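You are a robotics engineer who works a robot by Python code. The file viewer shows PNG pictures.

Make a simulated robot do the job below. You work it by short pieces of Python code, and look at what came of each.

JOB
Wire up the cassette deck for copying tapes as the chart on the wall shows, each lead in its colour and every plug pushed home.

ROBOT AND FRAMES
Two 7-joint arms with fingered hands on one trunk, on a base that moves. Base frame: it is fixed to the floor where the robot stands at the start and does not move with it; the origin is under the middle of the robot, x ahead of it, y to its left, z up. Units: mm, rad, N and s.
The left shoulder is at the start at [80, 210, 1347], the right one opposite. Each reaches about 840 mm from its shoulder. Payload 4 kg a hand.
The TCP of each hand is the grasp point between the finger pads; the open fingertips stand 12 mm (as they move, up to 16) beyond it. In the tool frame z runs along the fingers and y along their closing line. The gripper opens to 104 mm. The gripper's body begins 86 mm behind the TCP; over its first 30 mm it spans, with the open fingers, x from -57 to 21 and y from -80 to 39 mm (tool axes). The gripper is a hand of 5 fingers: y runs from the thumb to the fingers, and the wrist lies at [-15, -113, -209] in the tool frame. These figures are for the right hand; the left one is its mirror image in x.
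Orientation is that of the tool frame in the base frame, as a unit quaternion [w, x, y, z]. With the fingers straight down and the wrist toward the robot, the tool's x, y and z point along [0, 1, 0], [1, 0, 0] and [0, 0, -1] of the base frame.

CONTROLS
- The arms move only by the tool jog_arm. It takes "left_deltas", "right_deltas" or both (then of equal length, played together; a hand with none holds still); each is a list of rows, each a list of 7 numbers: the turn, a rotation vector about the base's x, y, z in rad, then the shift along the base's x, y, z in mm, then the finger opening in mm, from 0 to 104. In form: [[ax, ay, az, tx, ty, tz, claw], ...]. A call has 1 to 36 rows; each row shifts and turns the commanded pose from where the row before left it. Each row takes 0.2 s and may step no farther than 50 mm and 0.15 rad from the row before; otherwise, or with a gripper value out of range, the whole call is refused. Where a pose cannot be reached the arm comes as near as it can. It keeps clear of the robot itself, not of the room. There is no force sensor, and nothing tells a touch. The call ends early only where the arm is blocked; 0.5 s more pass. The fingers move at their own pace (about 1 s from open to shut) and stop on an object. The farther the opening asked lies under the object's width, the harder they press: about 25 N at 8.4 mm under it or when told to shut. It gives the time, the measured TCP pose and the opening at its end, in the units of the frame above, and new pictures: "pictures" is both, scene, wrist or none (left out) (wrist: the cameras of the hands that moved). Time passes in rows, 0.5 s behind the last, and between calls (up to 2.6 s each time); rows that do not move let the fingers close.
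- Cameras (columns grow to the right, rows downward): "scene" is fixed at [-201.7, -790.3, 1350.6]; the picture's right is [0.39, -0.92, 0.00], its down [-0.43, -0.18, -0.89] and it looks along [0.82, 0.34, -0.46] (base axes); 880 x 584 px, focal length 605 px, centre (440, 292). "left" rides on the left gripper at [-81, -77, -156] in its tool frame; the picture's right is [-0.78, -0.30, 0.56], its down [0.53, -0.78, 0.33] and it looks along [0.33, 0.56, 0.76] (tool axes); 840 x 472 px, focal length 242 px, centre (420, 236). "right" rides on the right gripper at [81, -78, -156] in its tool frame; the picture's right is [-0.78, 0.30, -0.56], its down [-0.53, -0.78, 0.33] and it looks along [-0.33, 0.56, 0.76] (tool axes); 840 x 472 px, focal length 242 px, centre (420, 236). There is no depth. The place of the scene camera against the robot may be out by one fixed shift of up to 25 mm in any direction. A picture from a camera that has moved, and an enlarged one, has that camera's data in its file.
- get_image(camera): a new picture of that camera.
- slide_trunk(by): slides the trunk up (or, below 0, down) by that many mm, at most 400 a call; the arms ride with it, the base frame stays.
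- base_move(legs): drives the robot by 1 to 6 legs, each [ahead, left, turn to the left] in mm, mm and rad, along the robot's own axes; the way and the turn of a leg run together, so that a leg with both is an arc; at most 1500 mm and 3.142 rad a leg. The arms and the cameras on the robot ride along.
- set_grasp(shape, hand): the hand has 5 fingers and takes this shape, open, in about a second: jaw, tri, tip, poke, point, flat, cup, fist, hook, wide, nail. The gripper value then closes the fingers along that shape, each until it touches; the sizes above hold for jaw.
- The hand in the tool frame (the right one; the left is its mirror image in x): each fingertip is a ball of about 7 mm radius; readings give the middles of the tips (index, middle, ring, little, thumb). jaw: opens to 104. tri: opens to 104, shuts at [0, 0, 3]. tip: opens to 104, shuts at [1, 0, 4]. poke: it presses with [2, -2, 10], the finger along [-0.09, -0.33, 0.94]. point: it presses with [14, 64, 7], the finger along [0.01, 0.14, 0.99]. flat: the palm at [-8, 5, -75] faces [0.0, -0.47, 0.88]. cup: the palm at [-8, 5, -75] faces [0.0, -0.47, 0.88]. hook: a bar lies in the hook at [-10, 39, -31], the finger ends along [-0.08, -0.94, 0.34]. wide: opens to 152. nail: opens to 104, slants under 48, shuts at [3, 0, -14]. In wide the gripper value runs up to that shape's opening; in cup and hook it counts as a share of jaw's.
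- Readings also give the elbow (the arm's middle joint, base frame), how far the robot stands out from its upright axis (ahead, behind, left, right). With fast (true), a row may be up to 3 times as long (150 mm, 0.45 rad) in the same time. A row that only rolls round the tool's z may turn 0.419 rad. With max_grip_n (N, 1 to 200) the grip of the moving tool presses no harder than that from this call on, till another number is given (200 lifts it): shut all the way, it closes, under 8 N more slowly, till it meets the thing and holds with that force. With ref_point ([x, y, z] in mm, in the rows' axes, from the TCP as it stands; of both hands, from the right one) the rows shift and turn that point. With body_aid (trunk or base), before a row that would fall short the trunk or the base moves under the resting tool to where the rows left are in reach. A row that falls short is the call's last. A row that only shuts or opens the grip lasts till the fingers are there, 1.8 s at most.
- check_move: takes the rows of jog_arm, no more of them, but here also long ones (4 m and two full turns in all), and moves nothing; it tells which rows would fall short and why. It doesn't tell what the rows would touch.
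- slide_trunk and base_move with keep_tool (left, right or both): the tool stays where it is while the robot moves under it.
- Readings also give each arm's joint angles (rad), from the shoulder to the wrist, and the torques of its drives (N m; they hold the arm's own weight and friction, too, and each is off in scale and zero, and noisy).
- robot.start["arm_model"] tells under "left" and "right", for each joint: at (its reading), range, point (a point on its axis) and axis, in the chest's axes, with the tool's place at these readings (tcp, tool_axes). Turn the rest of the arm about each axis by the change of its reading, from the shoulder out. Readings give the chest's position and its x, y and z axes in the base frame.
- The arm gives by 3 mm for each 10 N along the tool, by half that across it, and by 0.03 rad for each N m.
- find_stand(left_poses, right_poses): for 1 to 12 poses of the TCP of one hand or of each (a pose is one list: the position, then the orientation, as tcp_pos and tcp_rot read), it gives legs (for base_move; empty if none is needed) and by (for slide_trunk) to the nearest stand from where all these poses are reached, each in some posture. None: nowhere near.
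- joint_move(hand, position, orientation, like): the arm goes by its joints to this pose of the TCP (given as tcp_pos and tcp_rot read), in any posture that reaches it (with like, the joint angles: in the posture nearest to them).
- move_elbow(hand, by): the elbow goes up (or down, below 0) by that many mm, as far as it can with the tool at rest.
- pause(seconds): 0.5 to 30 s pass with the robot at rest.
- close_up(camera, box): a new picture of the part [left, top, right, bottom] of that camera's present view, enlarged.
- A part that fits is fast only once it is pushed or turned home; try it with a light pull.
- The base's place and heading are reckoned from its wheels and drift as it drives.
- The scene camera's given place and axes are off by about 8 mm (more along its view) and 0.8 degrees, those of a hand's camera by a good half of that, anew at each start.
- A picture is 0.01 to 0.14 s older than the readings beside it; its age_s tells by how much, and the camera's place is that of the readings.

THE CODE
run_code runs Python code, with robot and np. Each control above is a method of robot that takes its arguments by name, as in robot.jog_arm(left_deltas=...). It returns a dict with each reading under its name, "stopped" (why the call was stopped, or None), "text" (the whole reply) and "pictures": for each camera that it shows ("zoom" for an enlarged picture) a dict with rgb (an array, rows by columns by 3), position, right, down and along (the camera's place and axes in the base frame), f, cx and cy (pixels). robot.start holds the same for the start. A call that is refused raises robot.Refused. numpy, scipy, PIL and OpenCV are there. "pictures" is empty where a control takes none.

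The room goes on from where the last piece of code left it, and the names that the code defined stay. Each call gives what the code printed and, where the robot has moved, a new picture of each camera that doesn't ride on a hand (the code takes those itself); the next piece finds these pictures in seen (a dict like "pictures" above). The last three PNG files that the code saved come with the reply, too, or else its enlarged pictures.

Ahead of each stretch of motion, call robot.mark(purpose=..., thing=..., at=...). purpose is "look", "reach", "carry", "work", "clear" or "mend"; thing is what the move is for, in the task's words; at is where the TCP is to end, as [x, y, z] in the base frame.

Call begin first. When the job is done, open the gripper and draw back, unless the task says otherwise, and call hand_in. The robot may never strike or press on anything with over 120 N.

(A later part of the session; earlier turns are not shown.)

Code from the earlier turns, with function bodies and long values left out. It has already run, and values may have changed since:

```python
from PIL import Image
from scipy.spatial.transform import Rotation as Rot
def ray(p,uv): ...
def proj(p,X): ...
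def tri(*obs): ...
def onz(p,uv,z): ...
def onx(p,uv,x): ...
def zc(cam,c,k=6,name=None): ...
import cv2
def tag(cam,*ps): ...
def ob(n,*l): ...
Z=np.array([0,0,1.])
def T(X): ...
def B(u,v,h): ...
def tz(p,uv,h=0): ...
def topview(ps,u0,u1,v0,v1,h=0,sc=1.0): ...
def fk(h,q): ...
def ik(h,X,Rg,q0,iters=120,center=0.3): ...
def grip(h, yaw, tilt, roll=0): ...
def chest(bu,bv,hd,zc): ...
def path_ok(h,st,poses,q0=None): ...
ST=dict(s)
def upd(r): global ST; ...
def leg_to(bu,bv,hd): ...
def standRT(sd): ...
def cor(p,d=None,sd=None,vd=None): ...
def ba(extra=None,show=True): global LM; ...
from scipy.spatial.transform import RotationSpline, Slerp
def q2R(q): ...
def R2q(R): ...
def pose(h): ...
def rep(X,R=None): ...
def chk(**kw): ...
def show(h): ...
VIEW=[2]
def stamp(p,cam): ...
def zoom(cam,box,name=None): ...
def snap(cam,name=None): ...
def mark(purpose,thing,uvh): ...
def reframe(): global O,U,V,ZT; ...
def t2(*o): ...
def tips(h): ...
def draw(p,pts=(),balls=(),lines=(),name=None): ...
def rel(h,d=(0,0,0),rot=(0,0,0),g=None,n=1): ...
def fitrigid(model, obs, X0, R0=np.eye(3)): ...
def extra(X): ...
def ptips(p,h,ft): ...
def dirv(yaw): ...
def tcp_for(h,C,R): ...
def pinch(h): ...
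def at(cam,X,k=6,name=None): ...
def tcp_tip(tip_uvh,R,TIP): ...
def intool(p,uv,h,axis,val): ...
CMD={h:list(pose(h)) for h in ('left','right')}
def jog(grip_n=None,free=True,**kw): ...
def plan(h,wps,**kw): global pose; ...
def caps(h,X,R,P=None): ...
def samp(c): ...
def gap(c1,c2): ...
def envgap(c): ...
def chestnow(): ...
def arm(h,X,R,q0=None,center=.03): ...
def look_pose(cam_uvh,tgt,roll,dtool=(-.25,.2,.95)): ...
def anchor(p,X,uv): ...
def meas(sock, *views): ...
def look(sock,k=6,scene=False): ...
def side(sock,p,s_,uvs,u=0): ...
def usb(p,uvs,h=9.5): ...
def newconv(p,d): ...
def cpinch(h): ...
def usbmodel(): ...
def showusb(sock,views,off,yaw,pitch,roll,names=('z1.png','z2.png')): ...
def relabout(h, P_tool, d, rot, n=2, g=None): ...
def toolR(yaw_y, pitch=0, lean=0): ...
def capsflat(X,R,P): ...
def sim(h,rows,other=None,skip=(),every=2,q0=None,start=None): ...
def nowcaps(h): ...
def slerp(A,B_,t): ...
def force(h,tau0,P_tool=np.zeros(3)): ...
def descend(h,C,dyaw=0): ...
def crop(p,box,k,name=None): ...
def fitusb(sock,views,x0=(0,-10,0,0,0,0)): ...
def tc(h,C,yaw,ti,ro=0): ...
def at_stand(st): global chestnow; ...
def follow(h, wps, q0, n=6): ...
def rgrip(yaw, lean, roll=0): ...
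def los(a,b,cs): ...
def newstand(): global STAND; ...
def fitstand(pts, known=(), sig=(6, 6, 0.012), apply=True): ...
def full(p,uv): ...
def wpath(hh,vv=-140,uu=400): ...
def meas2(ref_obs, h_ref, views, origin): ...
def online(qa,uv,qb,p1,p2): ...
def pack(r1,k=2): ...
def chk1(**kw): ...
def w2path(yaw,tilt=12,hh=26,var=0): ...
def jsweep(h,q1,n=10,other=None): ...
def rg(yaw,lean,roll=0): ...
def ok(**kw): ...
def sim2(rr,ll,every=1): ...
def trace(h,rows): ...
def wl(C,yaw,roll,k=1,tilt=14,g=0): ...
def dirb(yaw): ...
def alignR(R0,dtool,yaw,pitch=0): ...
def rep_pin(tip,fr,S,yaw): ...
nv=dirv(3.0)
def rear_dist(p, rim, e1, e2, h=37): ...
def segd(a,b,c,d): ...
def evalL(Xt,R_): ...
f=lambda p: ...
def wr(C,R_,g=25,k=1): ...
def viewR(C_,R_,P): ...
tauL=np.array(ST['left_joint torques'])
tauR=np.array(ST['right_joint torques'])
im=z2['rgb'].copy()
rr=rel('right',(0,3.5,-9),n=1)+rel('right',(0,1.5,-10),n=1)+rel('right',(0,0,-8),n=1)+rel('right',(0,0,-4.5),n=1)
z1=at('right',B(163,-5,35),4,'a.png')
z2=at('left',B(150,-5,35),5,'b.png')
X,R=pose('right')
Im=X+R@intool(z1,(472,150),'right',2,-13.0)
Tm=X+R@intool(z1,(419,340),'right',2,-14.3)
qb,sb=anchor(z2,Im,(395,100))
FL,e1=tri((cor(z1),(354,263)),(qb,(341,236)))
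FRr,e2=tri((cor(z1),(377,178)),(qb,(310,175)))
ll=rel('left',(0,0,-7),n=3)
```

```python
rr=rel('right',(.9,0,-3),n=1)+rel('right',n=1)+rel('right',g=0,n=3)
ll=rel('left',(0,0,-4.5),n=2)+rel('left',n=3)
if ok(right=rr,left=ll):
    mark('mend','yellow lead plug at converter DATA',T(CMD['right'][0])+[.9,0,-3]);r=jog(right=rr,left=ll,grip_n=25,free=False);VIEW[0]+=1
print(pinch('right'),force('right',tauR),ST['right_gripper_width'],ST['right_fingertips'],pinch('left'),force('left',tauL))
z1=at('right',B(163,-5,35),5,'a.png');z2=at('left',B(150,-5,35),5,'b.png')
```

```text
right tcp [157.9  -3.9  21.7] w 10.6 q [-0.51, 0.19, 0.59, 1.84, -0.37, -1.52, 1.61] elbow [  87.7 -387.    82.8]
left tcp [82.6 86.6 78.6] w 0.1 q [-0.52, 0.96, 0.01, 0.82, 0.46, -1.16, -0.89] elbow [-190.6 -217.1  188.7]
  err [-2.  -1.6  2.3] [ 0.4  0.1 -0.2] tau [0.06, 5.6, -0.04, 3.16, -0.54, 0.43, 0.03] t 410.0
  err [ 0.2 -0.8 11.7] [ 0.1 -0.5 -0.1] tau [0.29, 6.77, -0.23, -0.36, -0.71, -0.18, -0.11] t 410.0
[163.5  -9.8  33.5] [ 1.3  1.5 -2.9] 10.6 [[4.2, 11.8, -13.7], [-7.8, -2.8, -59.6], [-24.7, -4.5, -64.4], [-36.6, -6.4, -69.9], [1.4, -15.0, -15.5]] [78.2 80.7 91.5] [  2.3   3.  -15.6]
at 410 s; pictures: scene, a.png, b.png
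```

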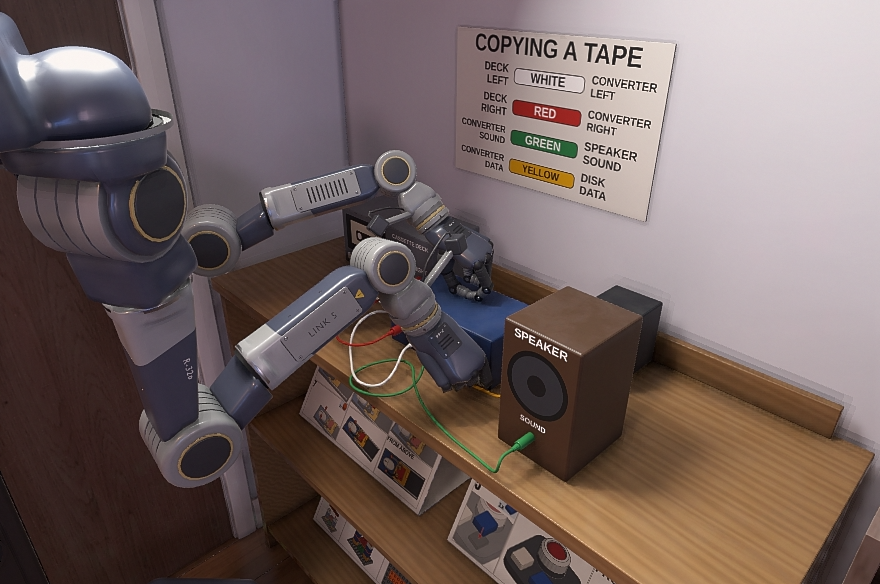

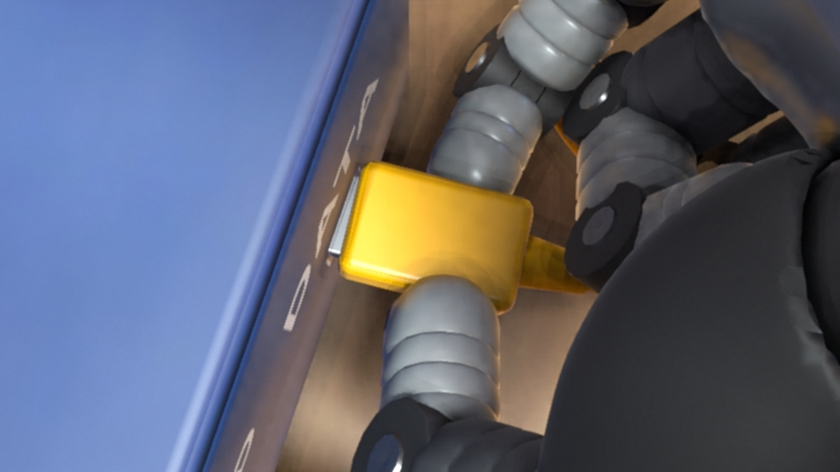

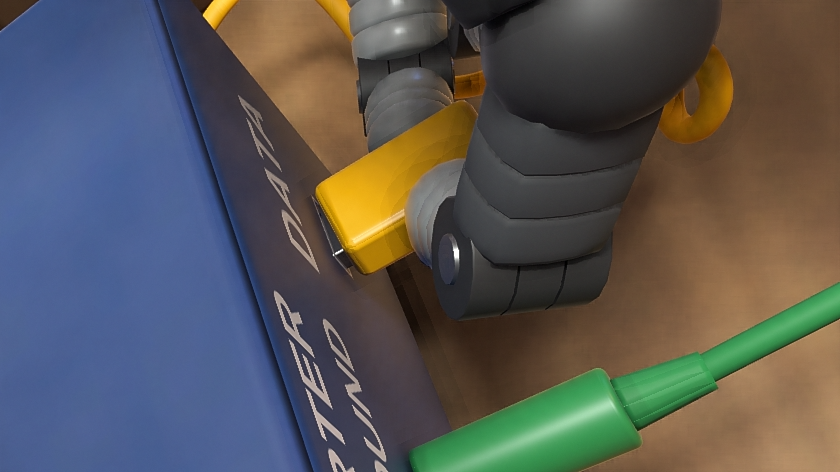

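```python
rr=rel('right',1.5*nv+[-1.5,0,1.3],n=1)+rel('right',5.5*nv,n=2)
ll=rel('left',(0,0,-2),n=1)+rel('left',n=2)
if ok(right=rr,left=ll):
    mark('work','yellow lead plug into converter DATA',T(CMD['right'][0])+7*nv);r=jog(right=rr,left=ll,free=False);VIEW[0]+=1
print(pinch('right'),force('right',tauR),ST['right_gripper_width'],pinch('left'),force('left',tauL))
z1=at('right',B(163,-5,35),5,'a.png');z2=at('left',B(150,-5,35),5,'b.png')
```

```text
right tcp [159.6  -0.6  21. ] w 11.3 q [-0.51, 0.21, 0.59, 1.82, -0.38, -1.52, 1.6] elbow [  83.9 -385.    81.3]
left tcp [82.6 86.6 78.6] w 0.1 q [-0.52, 0.96, 0.01, 0.82, 0.46, -1.16, -0.89] elbow [-191.4 -215.3  193.6]
  err [ 1.5 -5.3  0.3] [-0.   0.  -0.2] tau [-0.35, 8.55, -0.91, 4.03, -0.21, 2.75, 0.27] t 410.9
  err [ 0.2 -0.8 13.7] [ 0.2 -0.5  0. ] tau [-0.64, 5.42, -0.49, -1.03, -0.53, -0.9, -0.04] t 410.9
[165.2  -6.4  32.8] [ 1.6 12.2 -2.6] 11.3 [78.2 80.7 91.5] [  1.8   0.2 -16.5]
at 411 s; pictures: scene, a.png, b.png
```

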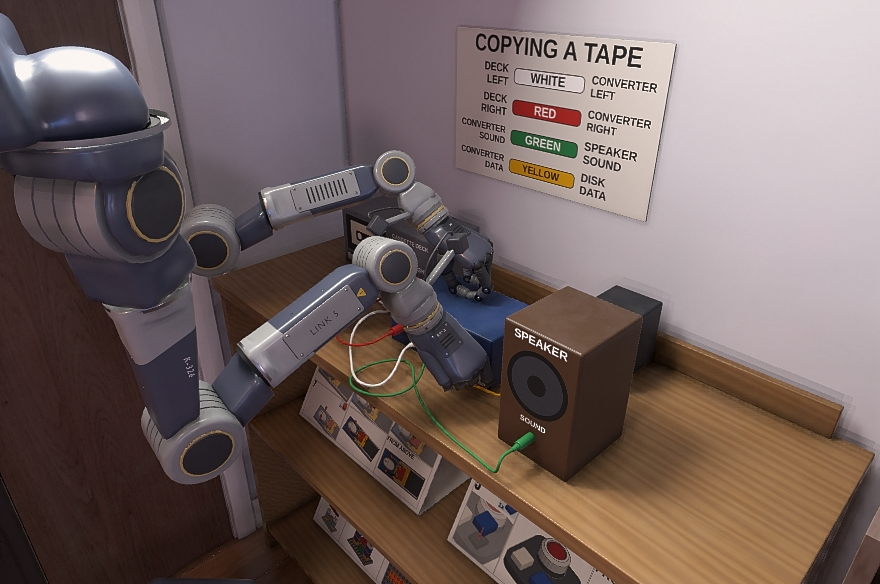

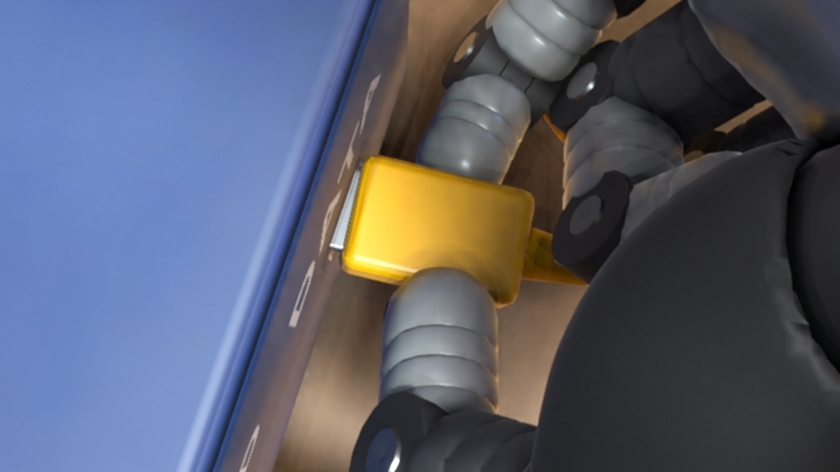

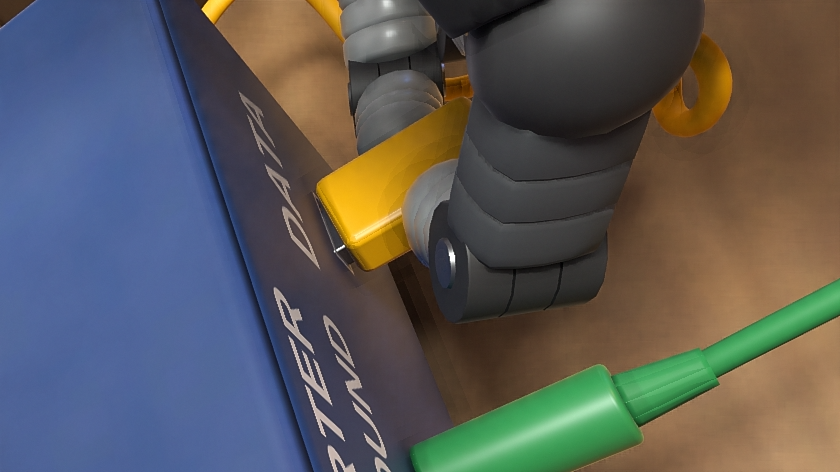

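```python
Pfr=np.array([17,-2,-8.])
rr=relabout('right',Pfr,(-3,0,1.2),(0,0,-3.5),n=3)
if ok(right=rr):
    mark('work','yellow lead plug into converter DATA',T(CMD['right'][0])+[-4,0,1]);r=jog(right=rr,free=False);VIEW[0]+=1
print(pinch('right'),force('right',tauR),ST['right_gripper_width'],pinch('left'),force('left',tauL))
z1=at('right',B(163,-5,35),5,'a.png');z2=at('left',B(150,-5,35),5,'b.png')
```

```text
right tcp [158.4  -0.7  21.8] w 11.0 q [-0.53, 0.22, 0.58, 1.81, -0.44, -1.54, 1.68] elbow [  82.4 -382.4   84.8]
  err [ 4.  -5.6 -0.1] [-0.1 -0.4 -0.2] tau [-1.99, 9.92, -2.29, 4.26, 0.43, 2.2, 0.17] t 411.8
[163.6  -6.9  33.7] [-2.7  9.  -0.1] 11.0 [78.3 80.8 91.4] [  3.3   2.1 -17.6]
at 412 s; pictures: scene, a.png, b.png
```

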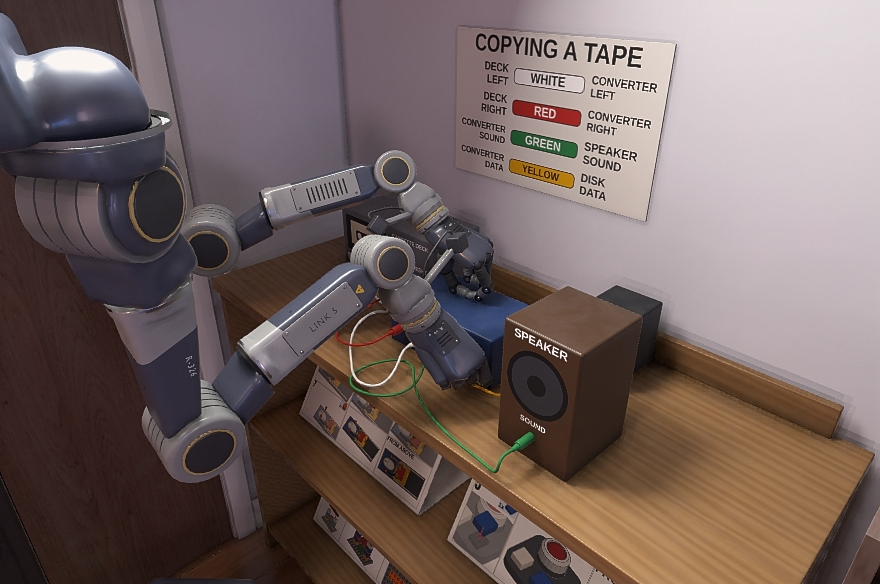

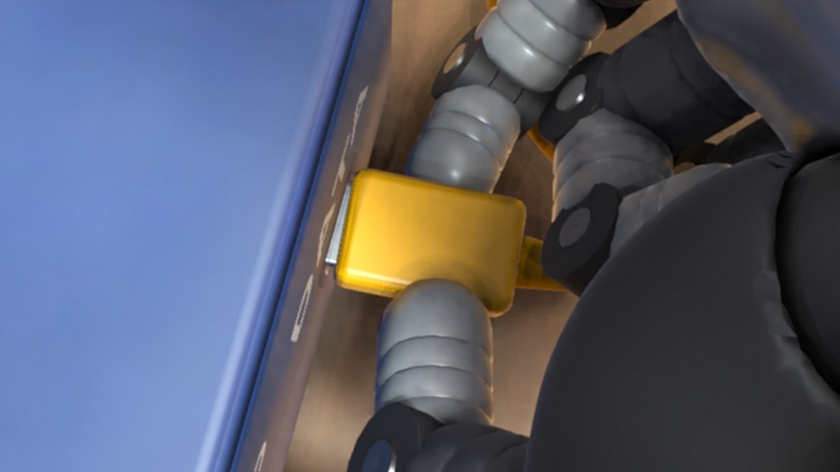

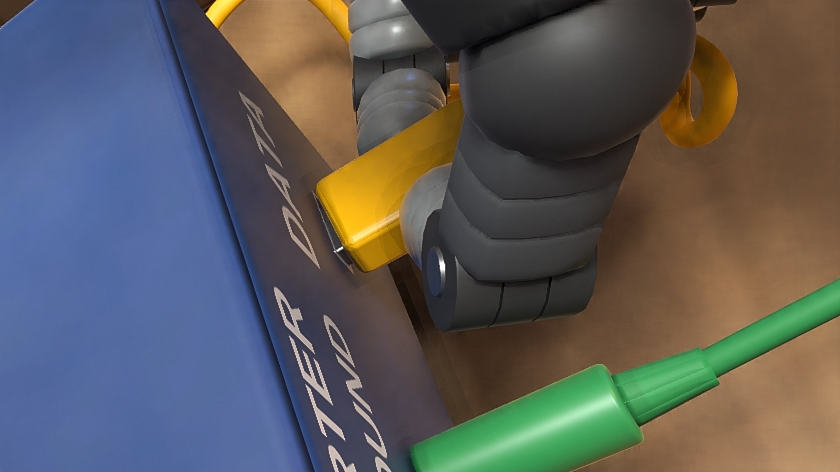

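```python
rr=rel('right',-3.5*nv+[-1,0,0],n=1)+rel('right',(-2.5,0,0),n=2)
if ok(right=rr):
    mark('mend','yellow lead plug at converter DATA',T(CMD['right'][0])+[-3.5,-3.5,0]);r=jog(right=rr,free=False);VIEW[0]+=1
print(pinch('right'),force('right',tauR),ST['right_gripper_width'],pinch('left'),force('left',tauL))
z1=at('right',B(163,-5,35),5,'a.png');z2=at('left',B(150,-5,35),5,'b.png')
```

```text
right tcp [156.7  -2.6  20.8] w 11.1 q [-0.54, 0.21, 0.58, 1.82, -0.44, -1.55, 1.69] elbow [  83.1 -383.4   84.4]
  err [ 5.6 -3.9 -1.1] [-0.  -0.5 -0.4] tau [-3.68, 9.17, -3.49, 4.01, 1.41, 1.1, -0.08] t 412.5
[161.8  -8.7  32.7] [-7.6  3.4  0.4] 11.1 [78.4 80.8 91.4] [  4.4   3.5 -18.2]
at 413 s; pictures: scene, a.png, b.png
```

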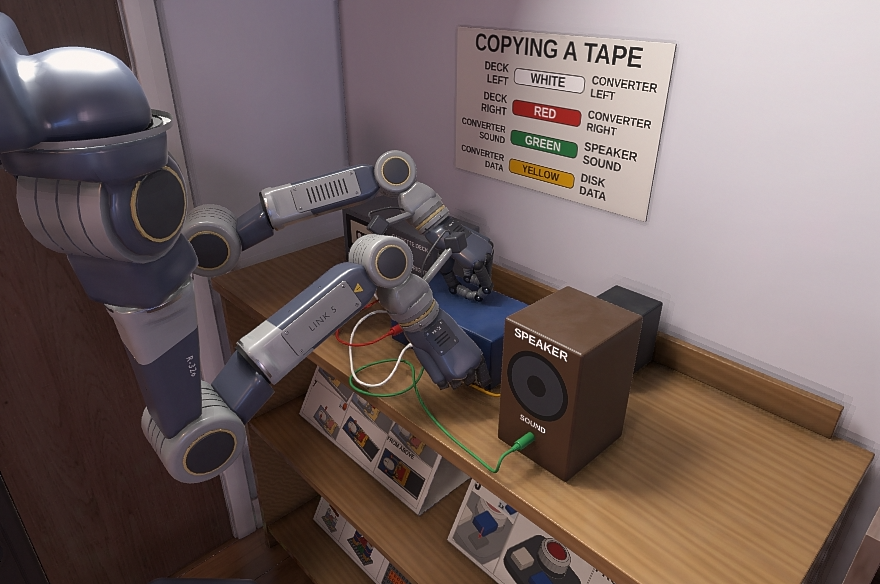

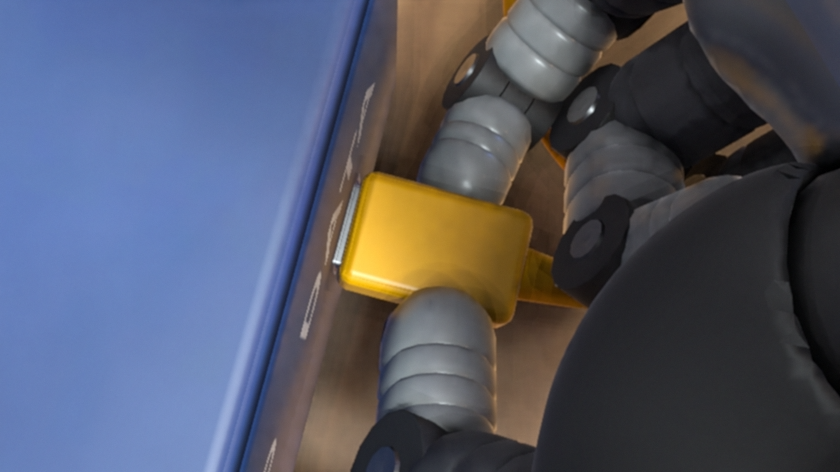

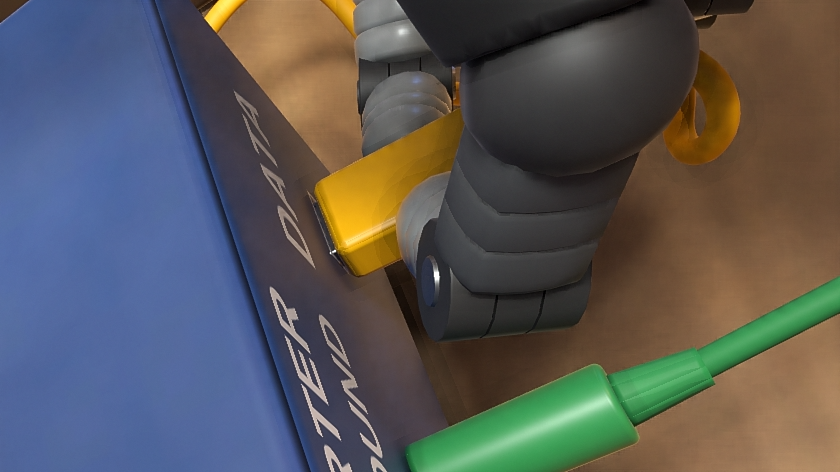

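```python
rr=rel('right',2*nv+[1.8,0,0],n=1)+rel('right',5*nv,n=2)
if ok(right=rr):
    mark('work','yellow lead plug into converter DATA',T(CMD['right'][0])+7*nv+[1.8,0,0]);r=jog(right=rr,free=False);VIEW[0]+=1
print(pinch('right'),force('right',tauR),ST['right_gripper_width'],pinch('left'),force('left',tauL))
z1=at('right',B(163,-5,35),5,'a.png');z2=at('left',B(150,-5,35),5,'b.png')
```

```text
right tcp [156.4   0.8  21.3] w 11.7 q [-0.53, 0.22, 0.58, 1.8, -0.44, -1.54, 1.69] elbow [  81.4 -381.5   85.4]
  err [ 3.8 -7.6 -0.6] [-0.1 -0.3 -0.6] tau [-2.46, 11.48, -3.12, 4.03, 1.15, 3.15, 0.1] t 413.5
[161.5  -5.4  33.2] [-4.2 14.4 -1.4] 11.7 [78.3 80.7 91.4] [  3.6   0.6 -17. ]
at 413 s; pictures: scene, a.png, b.png
```

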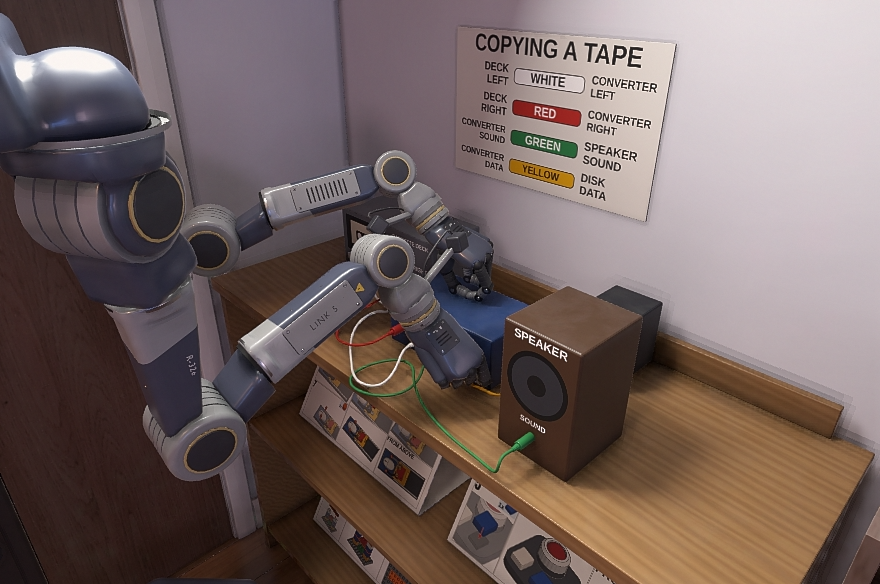

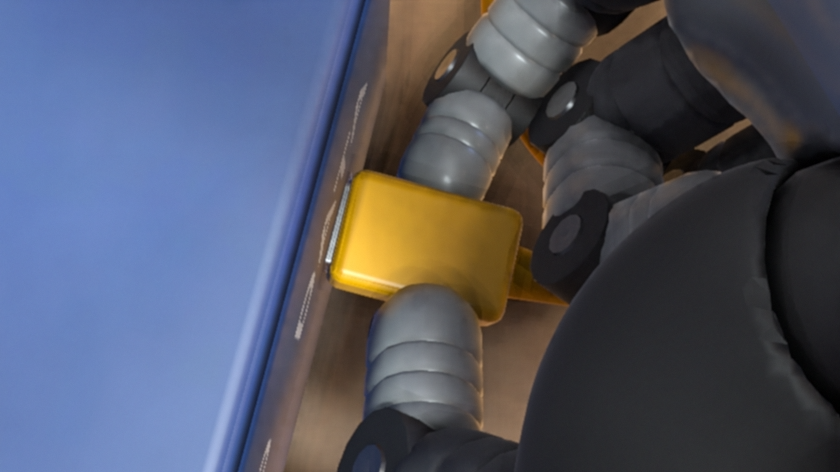

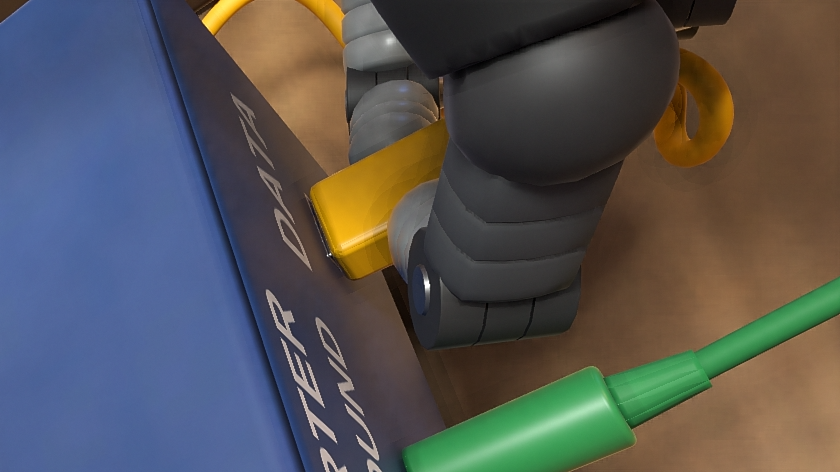

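```python
rr=rel('right',1*nv+[1.3,0,.4],n=1)+rel('right',2.5*nv,n=2)
ll=rel('left',(0,0,-3),n=1)+rel('left',n=2)
if ok(right=rr,left=ll):
    mark('work','yellow lead plug into converter DATA',T(CMD['right'][0])+3.5*nv+[1.3,0,0]);r=jog(right=rr,left=ll,free=False);VIEW[0]+=1
print(pinch('right'),force('right',tauR),ST['right_gripper_width'],pinch('left'),force('left',tauL))
z1=at('right',B(163,0,35),10,'a.png');z2=at('left',B(160,0,33),10,'b.png')
```

```text
right tcp [157.8   1.1  21.1] w 11.8 q [-0.52, 0.23, 0.58, 1.79, -0.44, -1.54, 1.68] elbow [  78.8 -378.4   86.5]
left tcp [82.7 86.6 78.5] w 0.1 q [-0.52, 0.96, 0.01, 0.82, 0.46, -1.15, -0.89] elbow [-192.  -216.9  192.2]
  err [  4.1 -10.7  -1.2] [-0.1 -0.3 -0.5] tau [-2.52, 12.25, -3.35, 3.95, 1.13, 3.62, 0.22] t 414.3
  err [ 0.4 -0.7 16.6] [ 0.4 -0.6 -0.1] tau [-1.99, 3.55, -1.09, -2.52, -0.34, -1.21, -0.01] t 414.3
[162.9  -5.   33. ] [-3.9 17.1 -1.8] 11.8 [78.4 80.8 91.4] [  4.1  -0.4 -20. ]
at 414 s; pictures: scene, a.png, b.png
```

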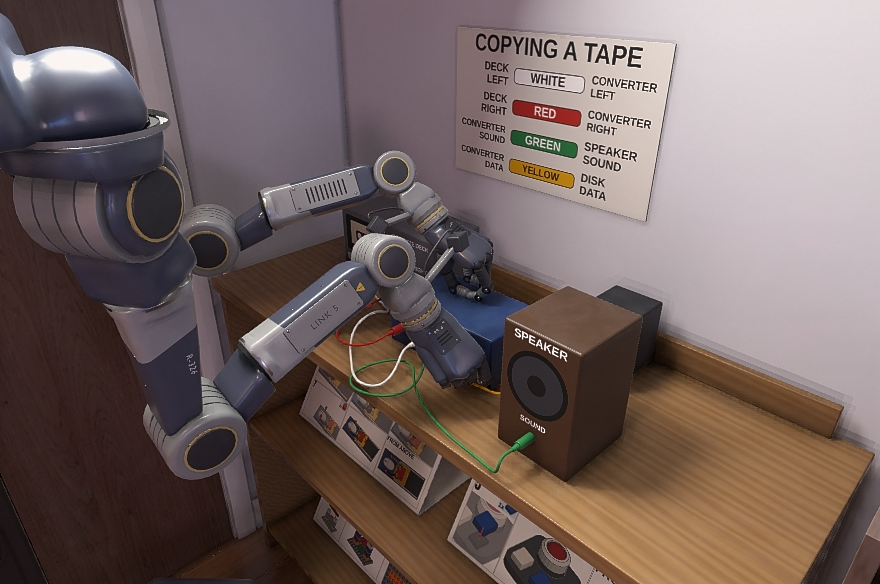

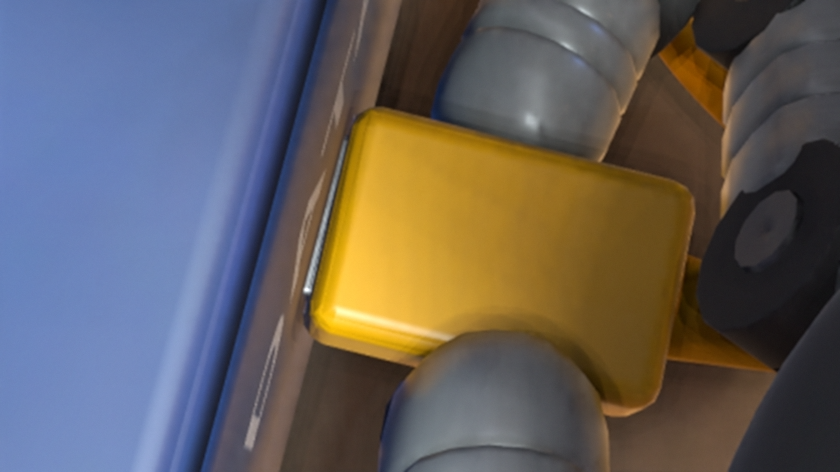

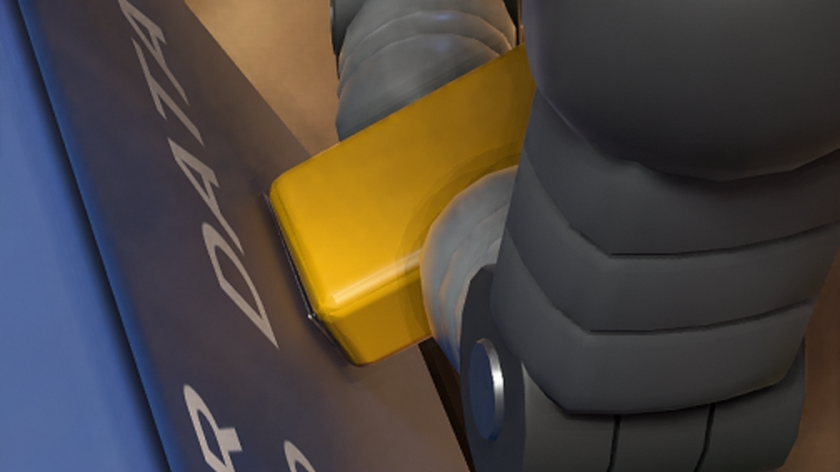

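```python
rr=rel('right',[2.4,0,2.8]+.5*nv,n=3)
if ok(right=rr):
    mark('work','yellow lead plug into converter DATA',T(CMD['right'][0])+[2.4,.5,2.8]);r=jog(right=rr,free=False);VIEW[0]+=1
print(pinch('right'),force('right',tauR),ST['right_gripper_width'],pinch('left'),force('left',tauL))
z1=at('right',B(163,0,35),10,'a.png');z2=at('left',B(160,0,33),10,'b.png')
```

```text
right tcp [159.    5.7  22.1] w 11.1 q [-0.52, 0.24, 0.58, 1.79, -0.44, -1.54, 1.67] elbow [  76.  -378.1   83.2]
  err [ 2.9 -6.7 -3. ] [-0.2 -0.4 -0.3] tau [-2.19, 11.77, -2.93, 5.06, 0.9, 2.75, 0.11] t 415.1
[164.1  -0.4  34. ] [-4.1 10.8  2.1] 11.1 [78.1 82.2 92.6] [  4.8  -0.1 -21.5]
at 415 s; pictures: scene, a.png, b.png
```

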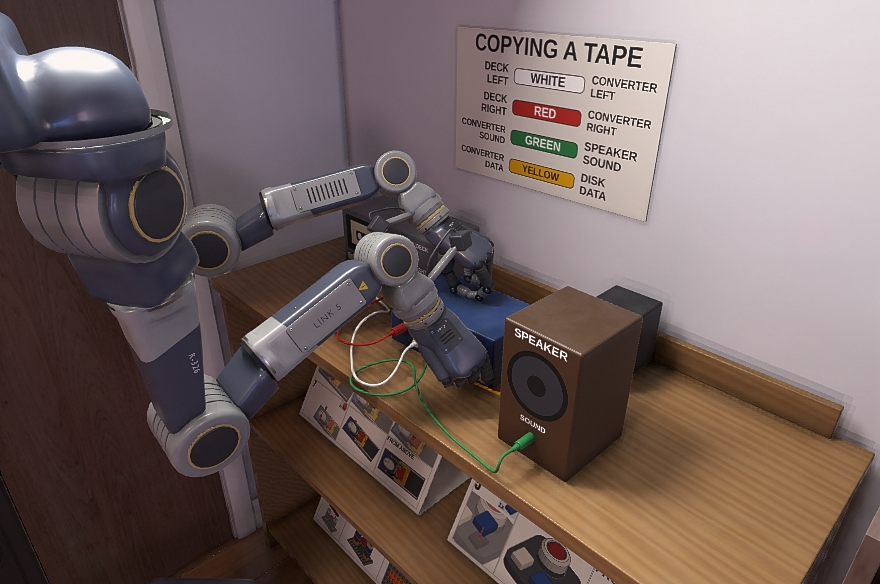

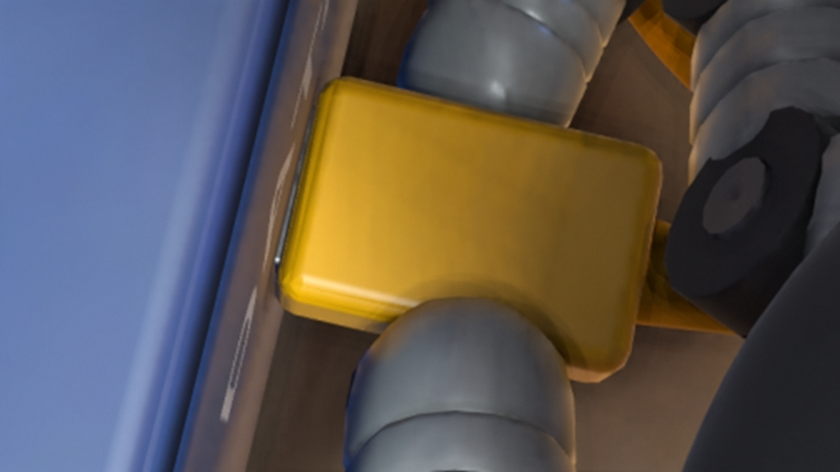

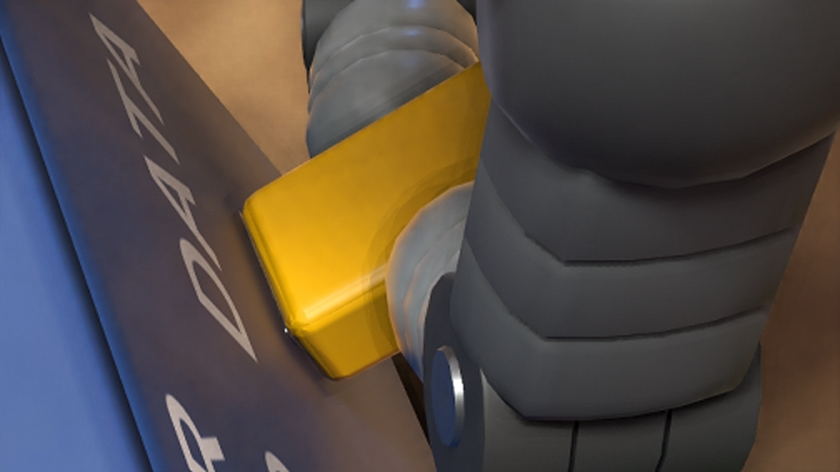

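```python
rr=rel('right',[3.2,-9.2,-2.6],n=3)
if ok(right=rr):
    mark('work','yellow lead plug (light pull)',T(CMD['right'][0])+[3.2,-9.2,-2.6]);r=jog(right=rr,free=False);VIEW[0]+=1
print(pinch('right'),force('right',tauR),ST['right_gripper_width'],pinch('left'),force('left',tauL))
z1=at('right',B(163,0,35),10,'a.png');z2=at('left',B(160,0,33),10,'b.png')
```

```text
right tcp [158.5   4.4  22.8] w 10.7 q [-0.52, 0.22, 0.58, 1.81, -0.43, -1.54, 1.66] elbow [  79.5 -381.3   85.1]
  err [-0.8  1.2  0.3] [ 0.3 -0.1  0.2] tau [-0.48, 6.05, -0.62, 4.94, -0.38, 0.33, 0.01] t 416.0
[163.7  -1.8  34.6] [-0.4 -2.2  2.1] 10.7 [78.  82.3 92.6] [  4.    2.1 -22.6]
at 416 s; pictures: scene, a.png, b.png
```

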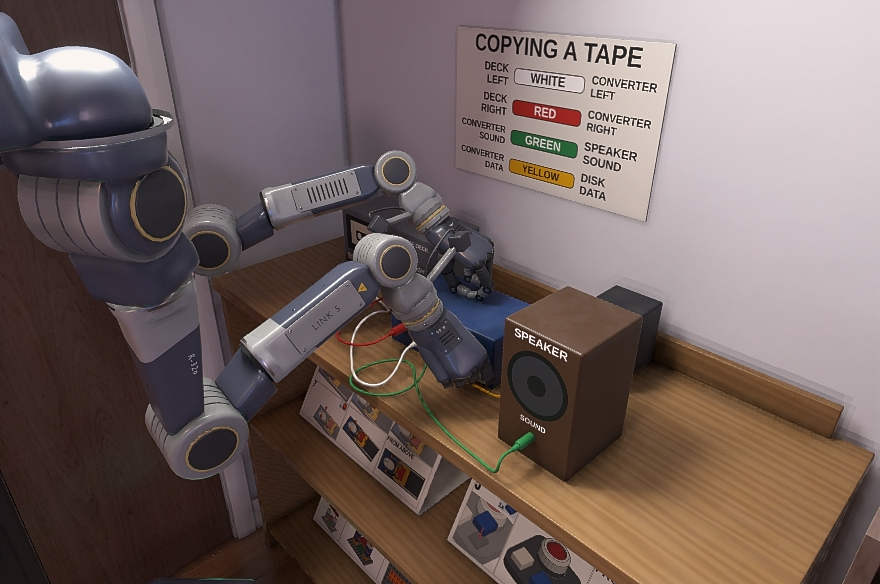

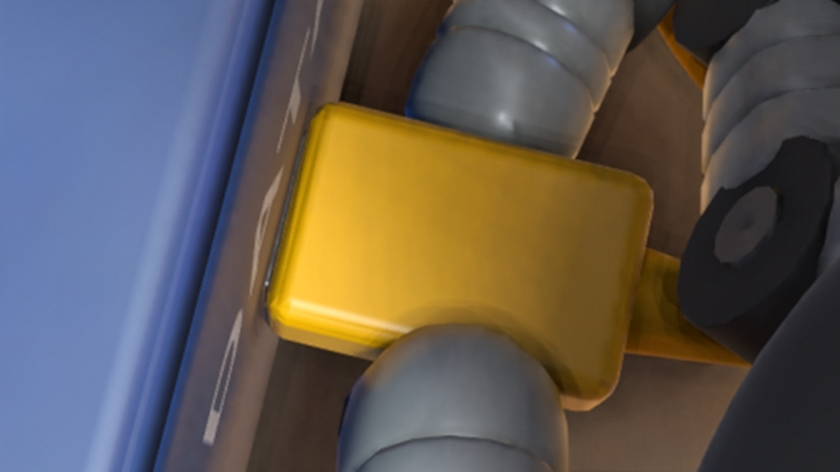

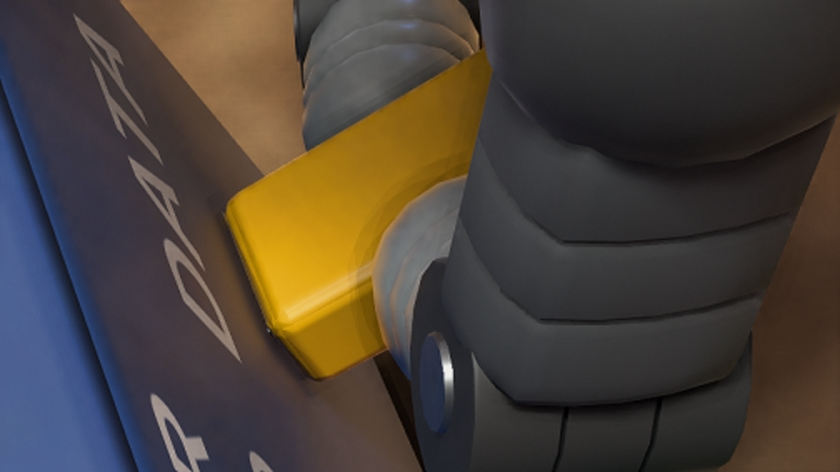

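```python
pl=snap('left');z1=at('left',B(284,120,36),10,'a.png');z2=at('left',B(88,-8,34),4,'b.png');z3=at('left',B(14,-10,36),5,'c.png')
```

```text
at 416 s; pictures: a.png, b.png, c.png
```

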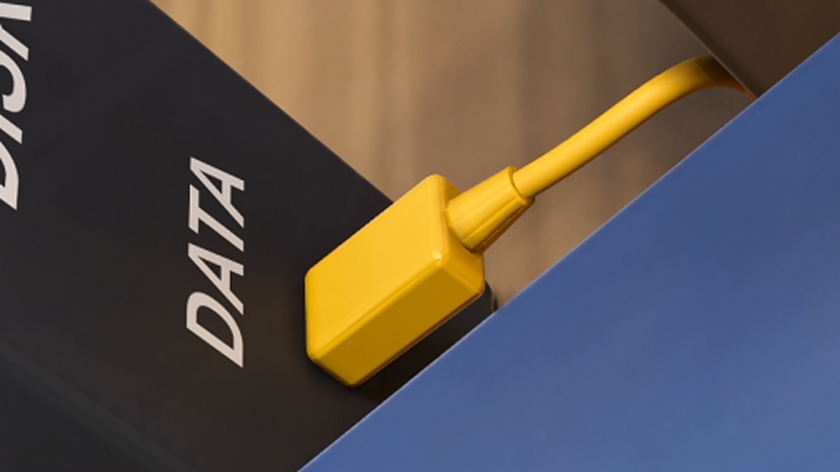

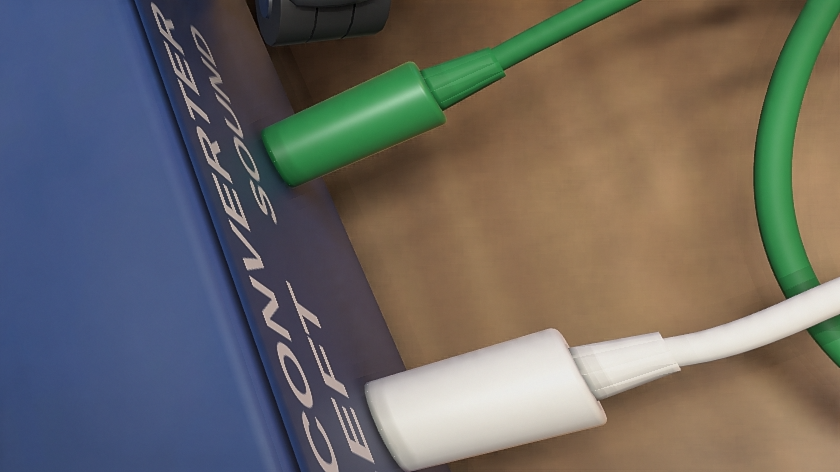

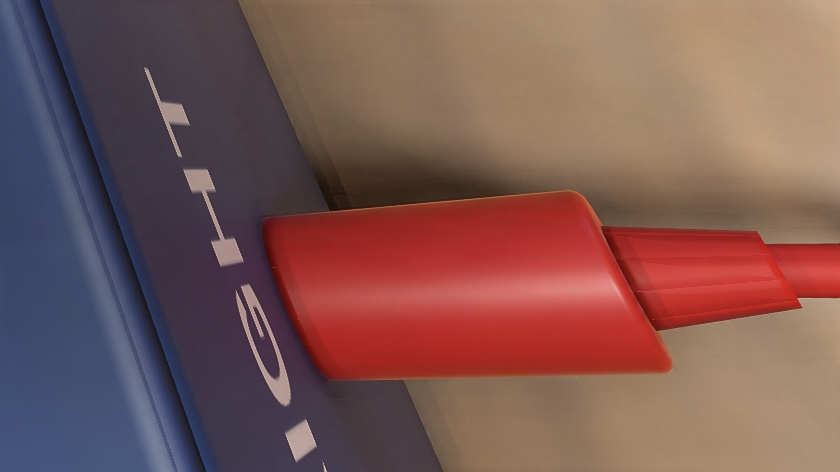

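```python
CMD['right']=[x.copy() for x in pose('right')]
rr=rel('right',(1.3,0,0),g=26,n=1)+rel('right',g=26,n=1)+rel('right',(0,-2,9),g=26,n=1)+rel('right',(0,-4,26),g=26,n=2)
ll=rel('left',n=2)+rel('left',(0,0,17),n=1)+rel('left',(0,0,18),n=2)
if ok(right=rr,left=ll):
    mark('clear','yellow lead plug and converter',T(CMD['right'][0])+[1.3,-6,35]);r=jog(right=rr,left=ll,free=False);VIEW[0]+=1
print(pinch('right'),force('right',tauR),pinch('left'),force('left',tauL))
z1=at('right',B(163,0,35),10,'a.png');z2=at('left',B(160,0,33),10,'b.png')
```

```text
right tcp [159.8  -2.   57.2] w 27.3 q [-0.5, 0.28, 0.57, 1.89, -0.45, -1.65, 1.6] elbow [  74.4 -365.1   86.9]
left tcp [84.  87.3 98. ] w 0.1 q [-0.53, 0.98, 0.0, 0.87, 0.44, -1.22, -0.85] elbow [-186.2 -217.5  197.3]
  err [ 0.  -0.4 -0.6] [ 0.   0.3 -0.2] tau [-0.76, 6.31, -0.92, 4.25, -0.47, 0.44, 0.04] t 418.2
  err [ 1.6 -0.1  1.1] [-0.2 -0.1 -0.1] tau [0.31, 14.77, 0.73, 5.8, 0.57, 0.68, 0.09] t 418.2
[165.   -8.2  69. ] [-0.4 -0.5  0.5] [ 79.7  81.5 111. ] [-0.   0.  -0.2]
at 418 s; pictures: scene, a.png, b.png
```

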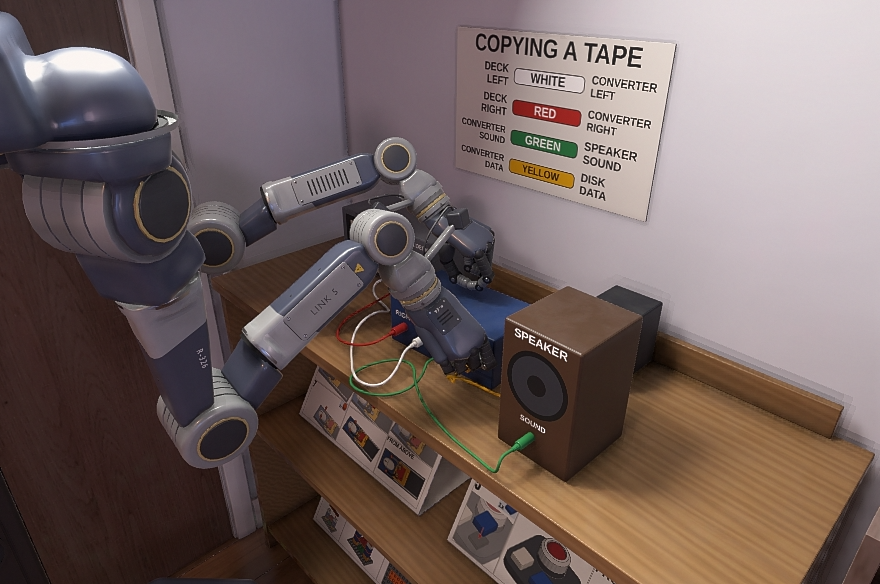

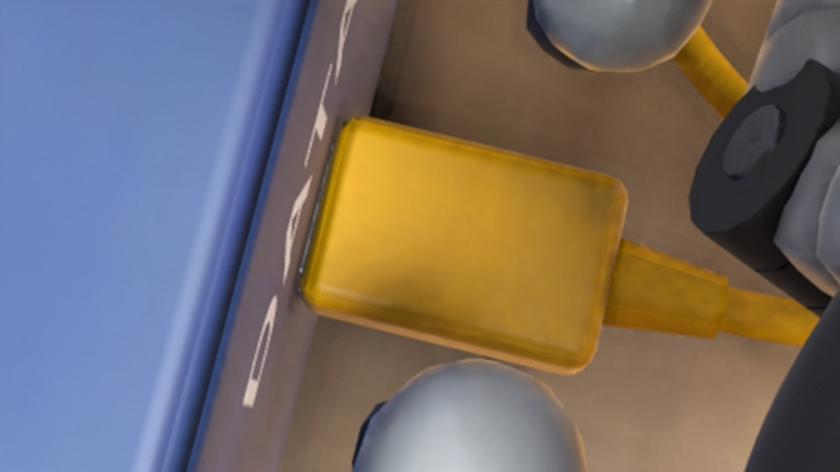

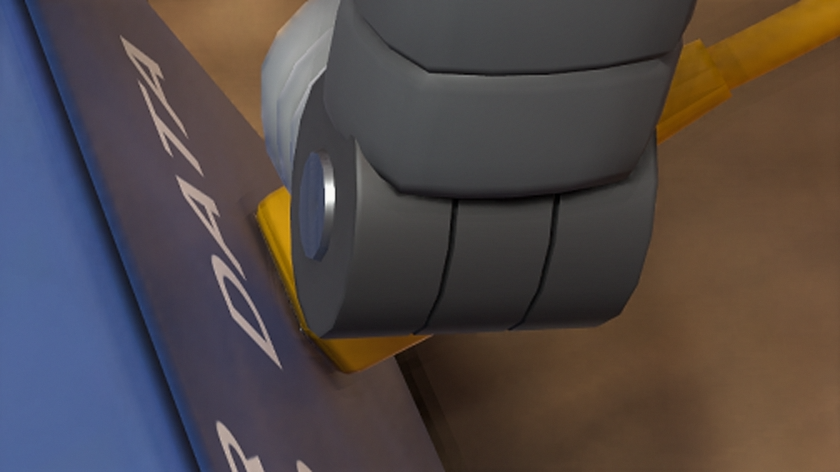

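```python
C_,R_=(115,-85,180),grip('right',9,35,18)
Rl=grip('left',-100,18,-8);sl=Slerp([0,1],Rot.from_matrix([CMD['left'][1],Rl]))
ll=plan('left',[(tcp_for('left',(45,68,160),sl(.1).as_matrix()),sl(.1).as_matrix(),25),(tcp_for('left',(-210,-60,185),sl(.6).as_matrix()),sl(.6).as_matrix(),104)],n=10)
rr=plan('right',[wr((158,-35,120),None or CMD['right'][1],45),wr(C_,R_,104)],n=len(ll))
sim2(rr,ll)
if ok(right=rr,left=ll):
    mark('clear','cassette deck, converter and leads',tcp_for('right',C_,R_));r=jog(right=rr,left=ll);VIEW[0]+=1
pr=snap('right','r.png');z1=at('right',B(160,0,36),10,'a.png');pl=snap('left','l.png')
```

```text
arm gaps [51, 61, 74, 89, 109, 131, 154, 180, 207, 212] {'rconv': 9} {'left': [-0.2, 0.4, 0.3, 2.1, 0.5, -1.9, -0.4], 'right': [-0.7, 0.3, 0.6, 2.3, -0.6, -2.0, 1.4]}
right tcp [109.4 -78.8 167.9] w 97.1 q [-0.65, 0.32, 0.47, 2.33, -0.59, -2.01, 1.45] elbow [  61.4 -360.7   91.4]
left tcp [-206.2  -53.5  171.1] w 104.0 q [-0.23, 0.44, 0.37, 2.09, 0.51, -1.89, -0.44] elbow [-274.7 -317.1  101.8]
  err [ 0.1 -0.3 -0.7] [-0.1  0.2 -0.2] tau [-0.32, 5.65, -0.53, 1.97, -0.23, 0.67, -0.01] t 421.2
  err [ 0.4  0.6 -0.8] [-0.1  0.2 -0.2] tau [0.02, 6.97, -0.24, 2.88, 0.49, 0.86, 0.06] t 421.2
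at 423 s; pictures: scene, r.png, a.png, l.png
```

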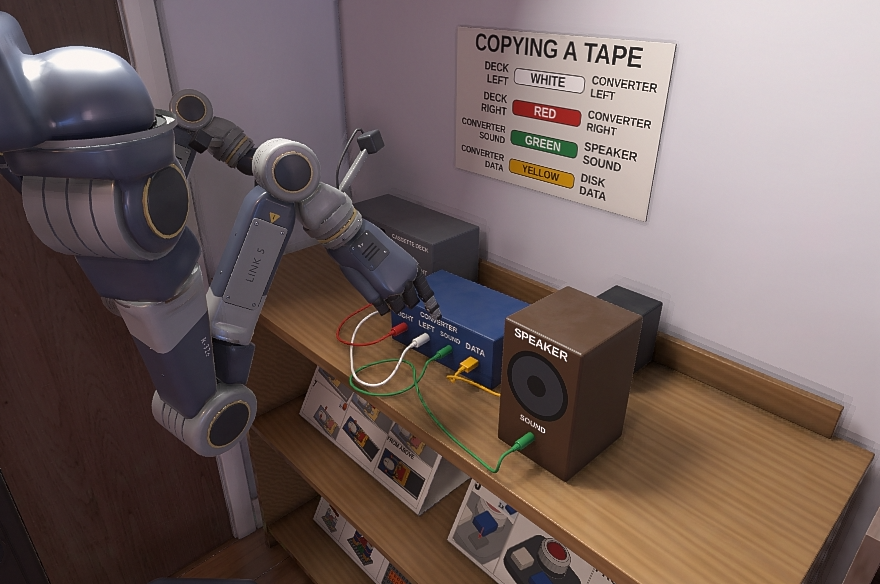

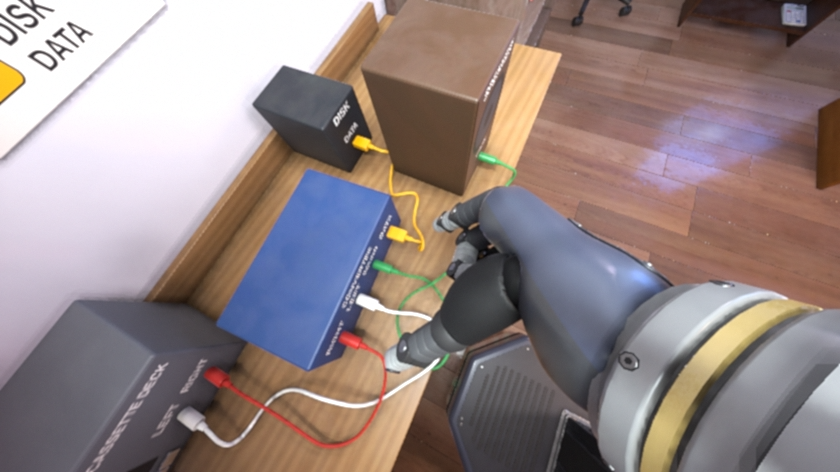

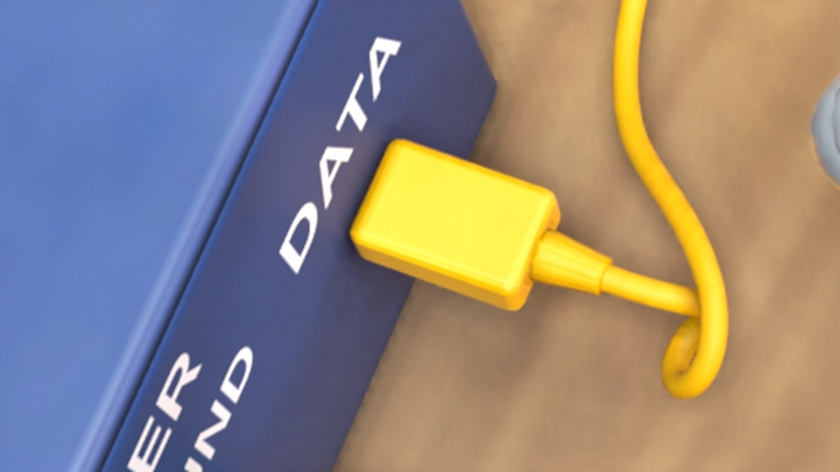

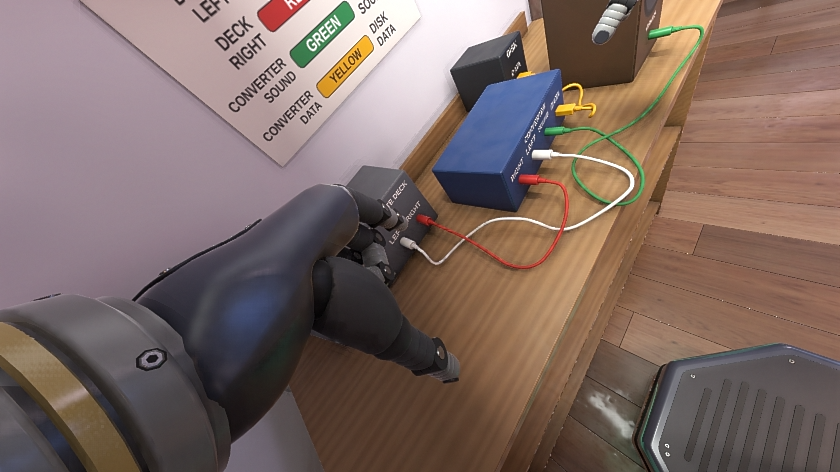

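```python
z1=zc('left',(662,35),8,'a.png');z2=zc('right',(205,398),5,'b.png')
p0=robot.start['pictures']['scene'];ps=snap('scene')
Image.fromarray(np.vstack([cv2.resize(p['rgb'][180:490,300:700],None,fx=1.6,fy=1.6) for p in (p0,ps)])).save('c.png')
cs_=[tz(pr,uv,84) for uv in [(217,323),(308,170),(391,192),(308,370)]];print(np.round(cs_),np.mean(cs_,0))
```

```text
[[-28. 125.  84.]
 [186. 138.  84.]
 [201.  15.  84.]
 [-20.  -0.  84.]] [84.8 69.3 84. ]
at 427 s; pictures: a.png, b.png, c.png
```

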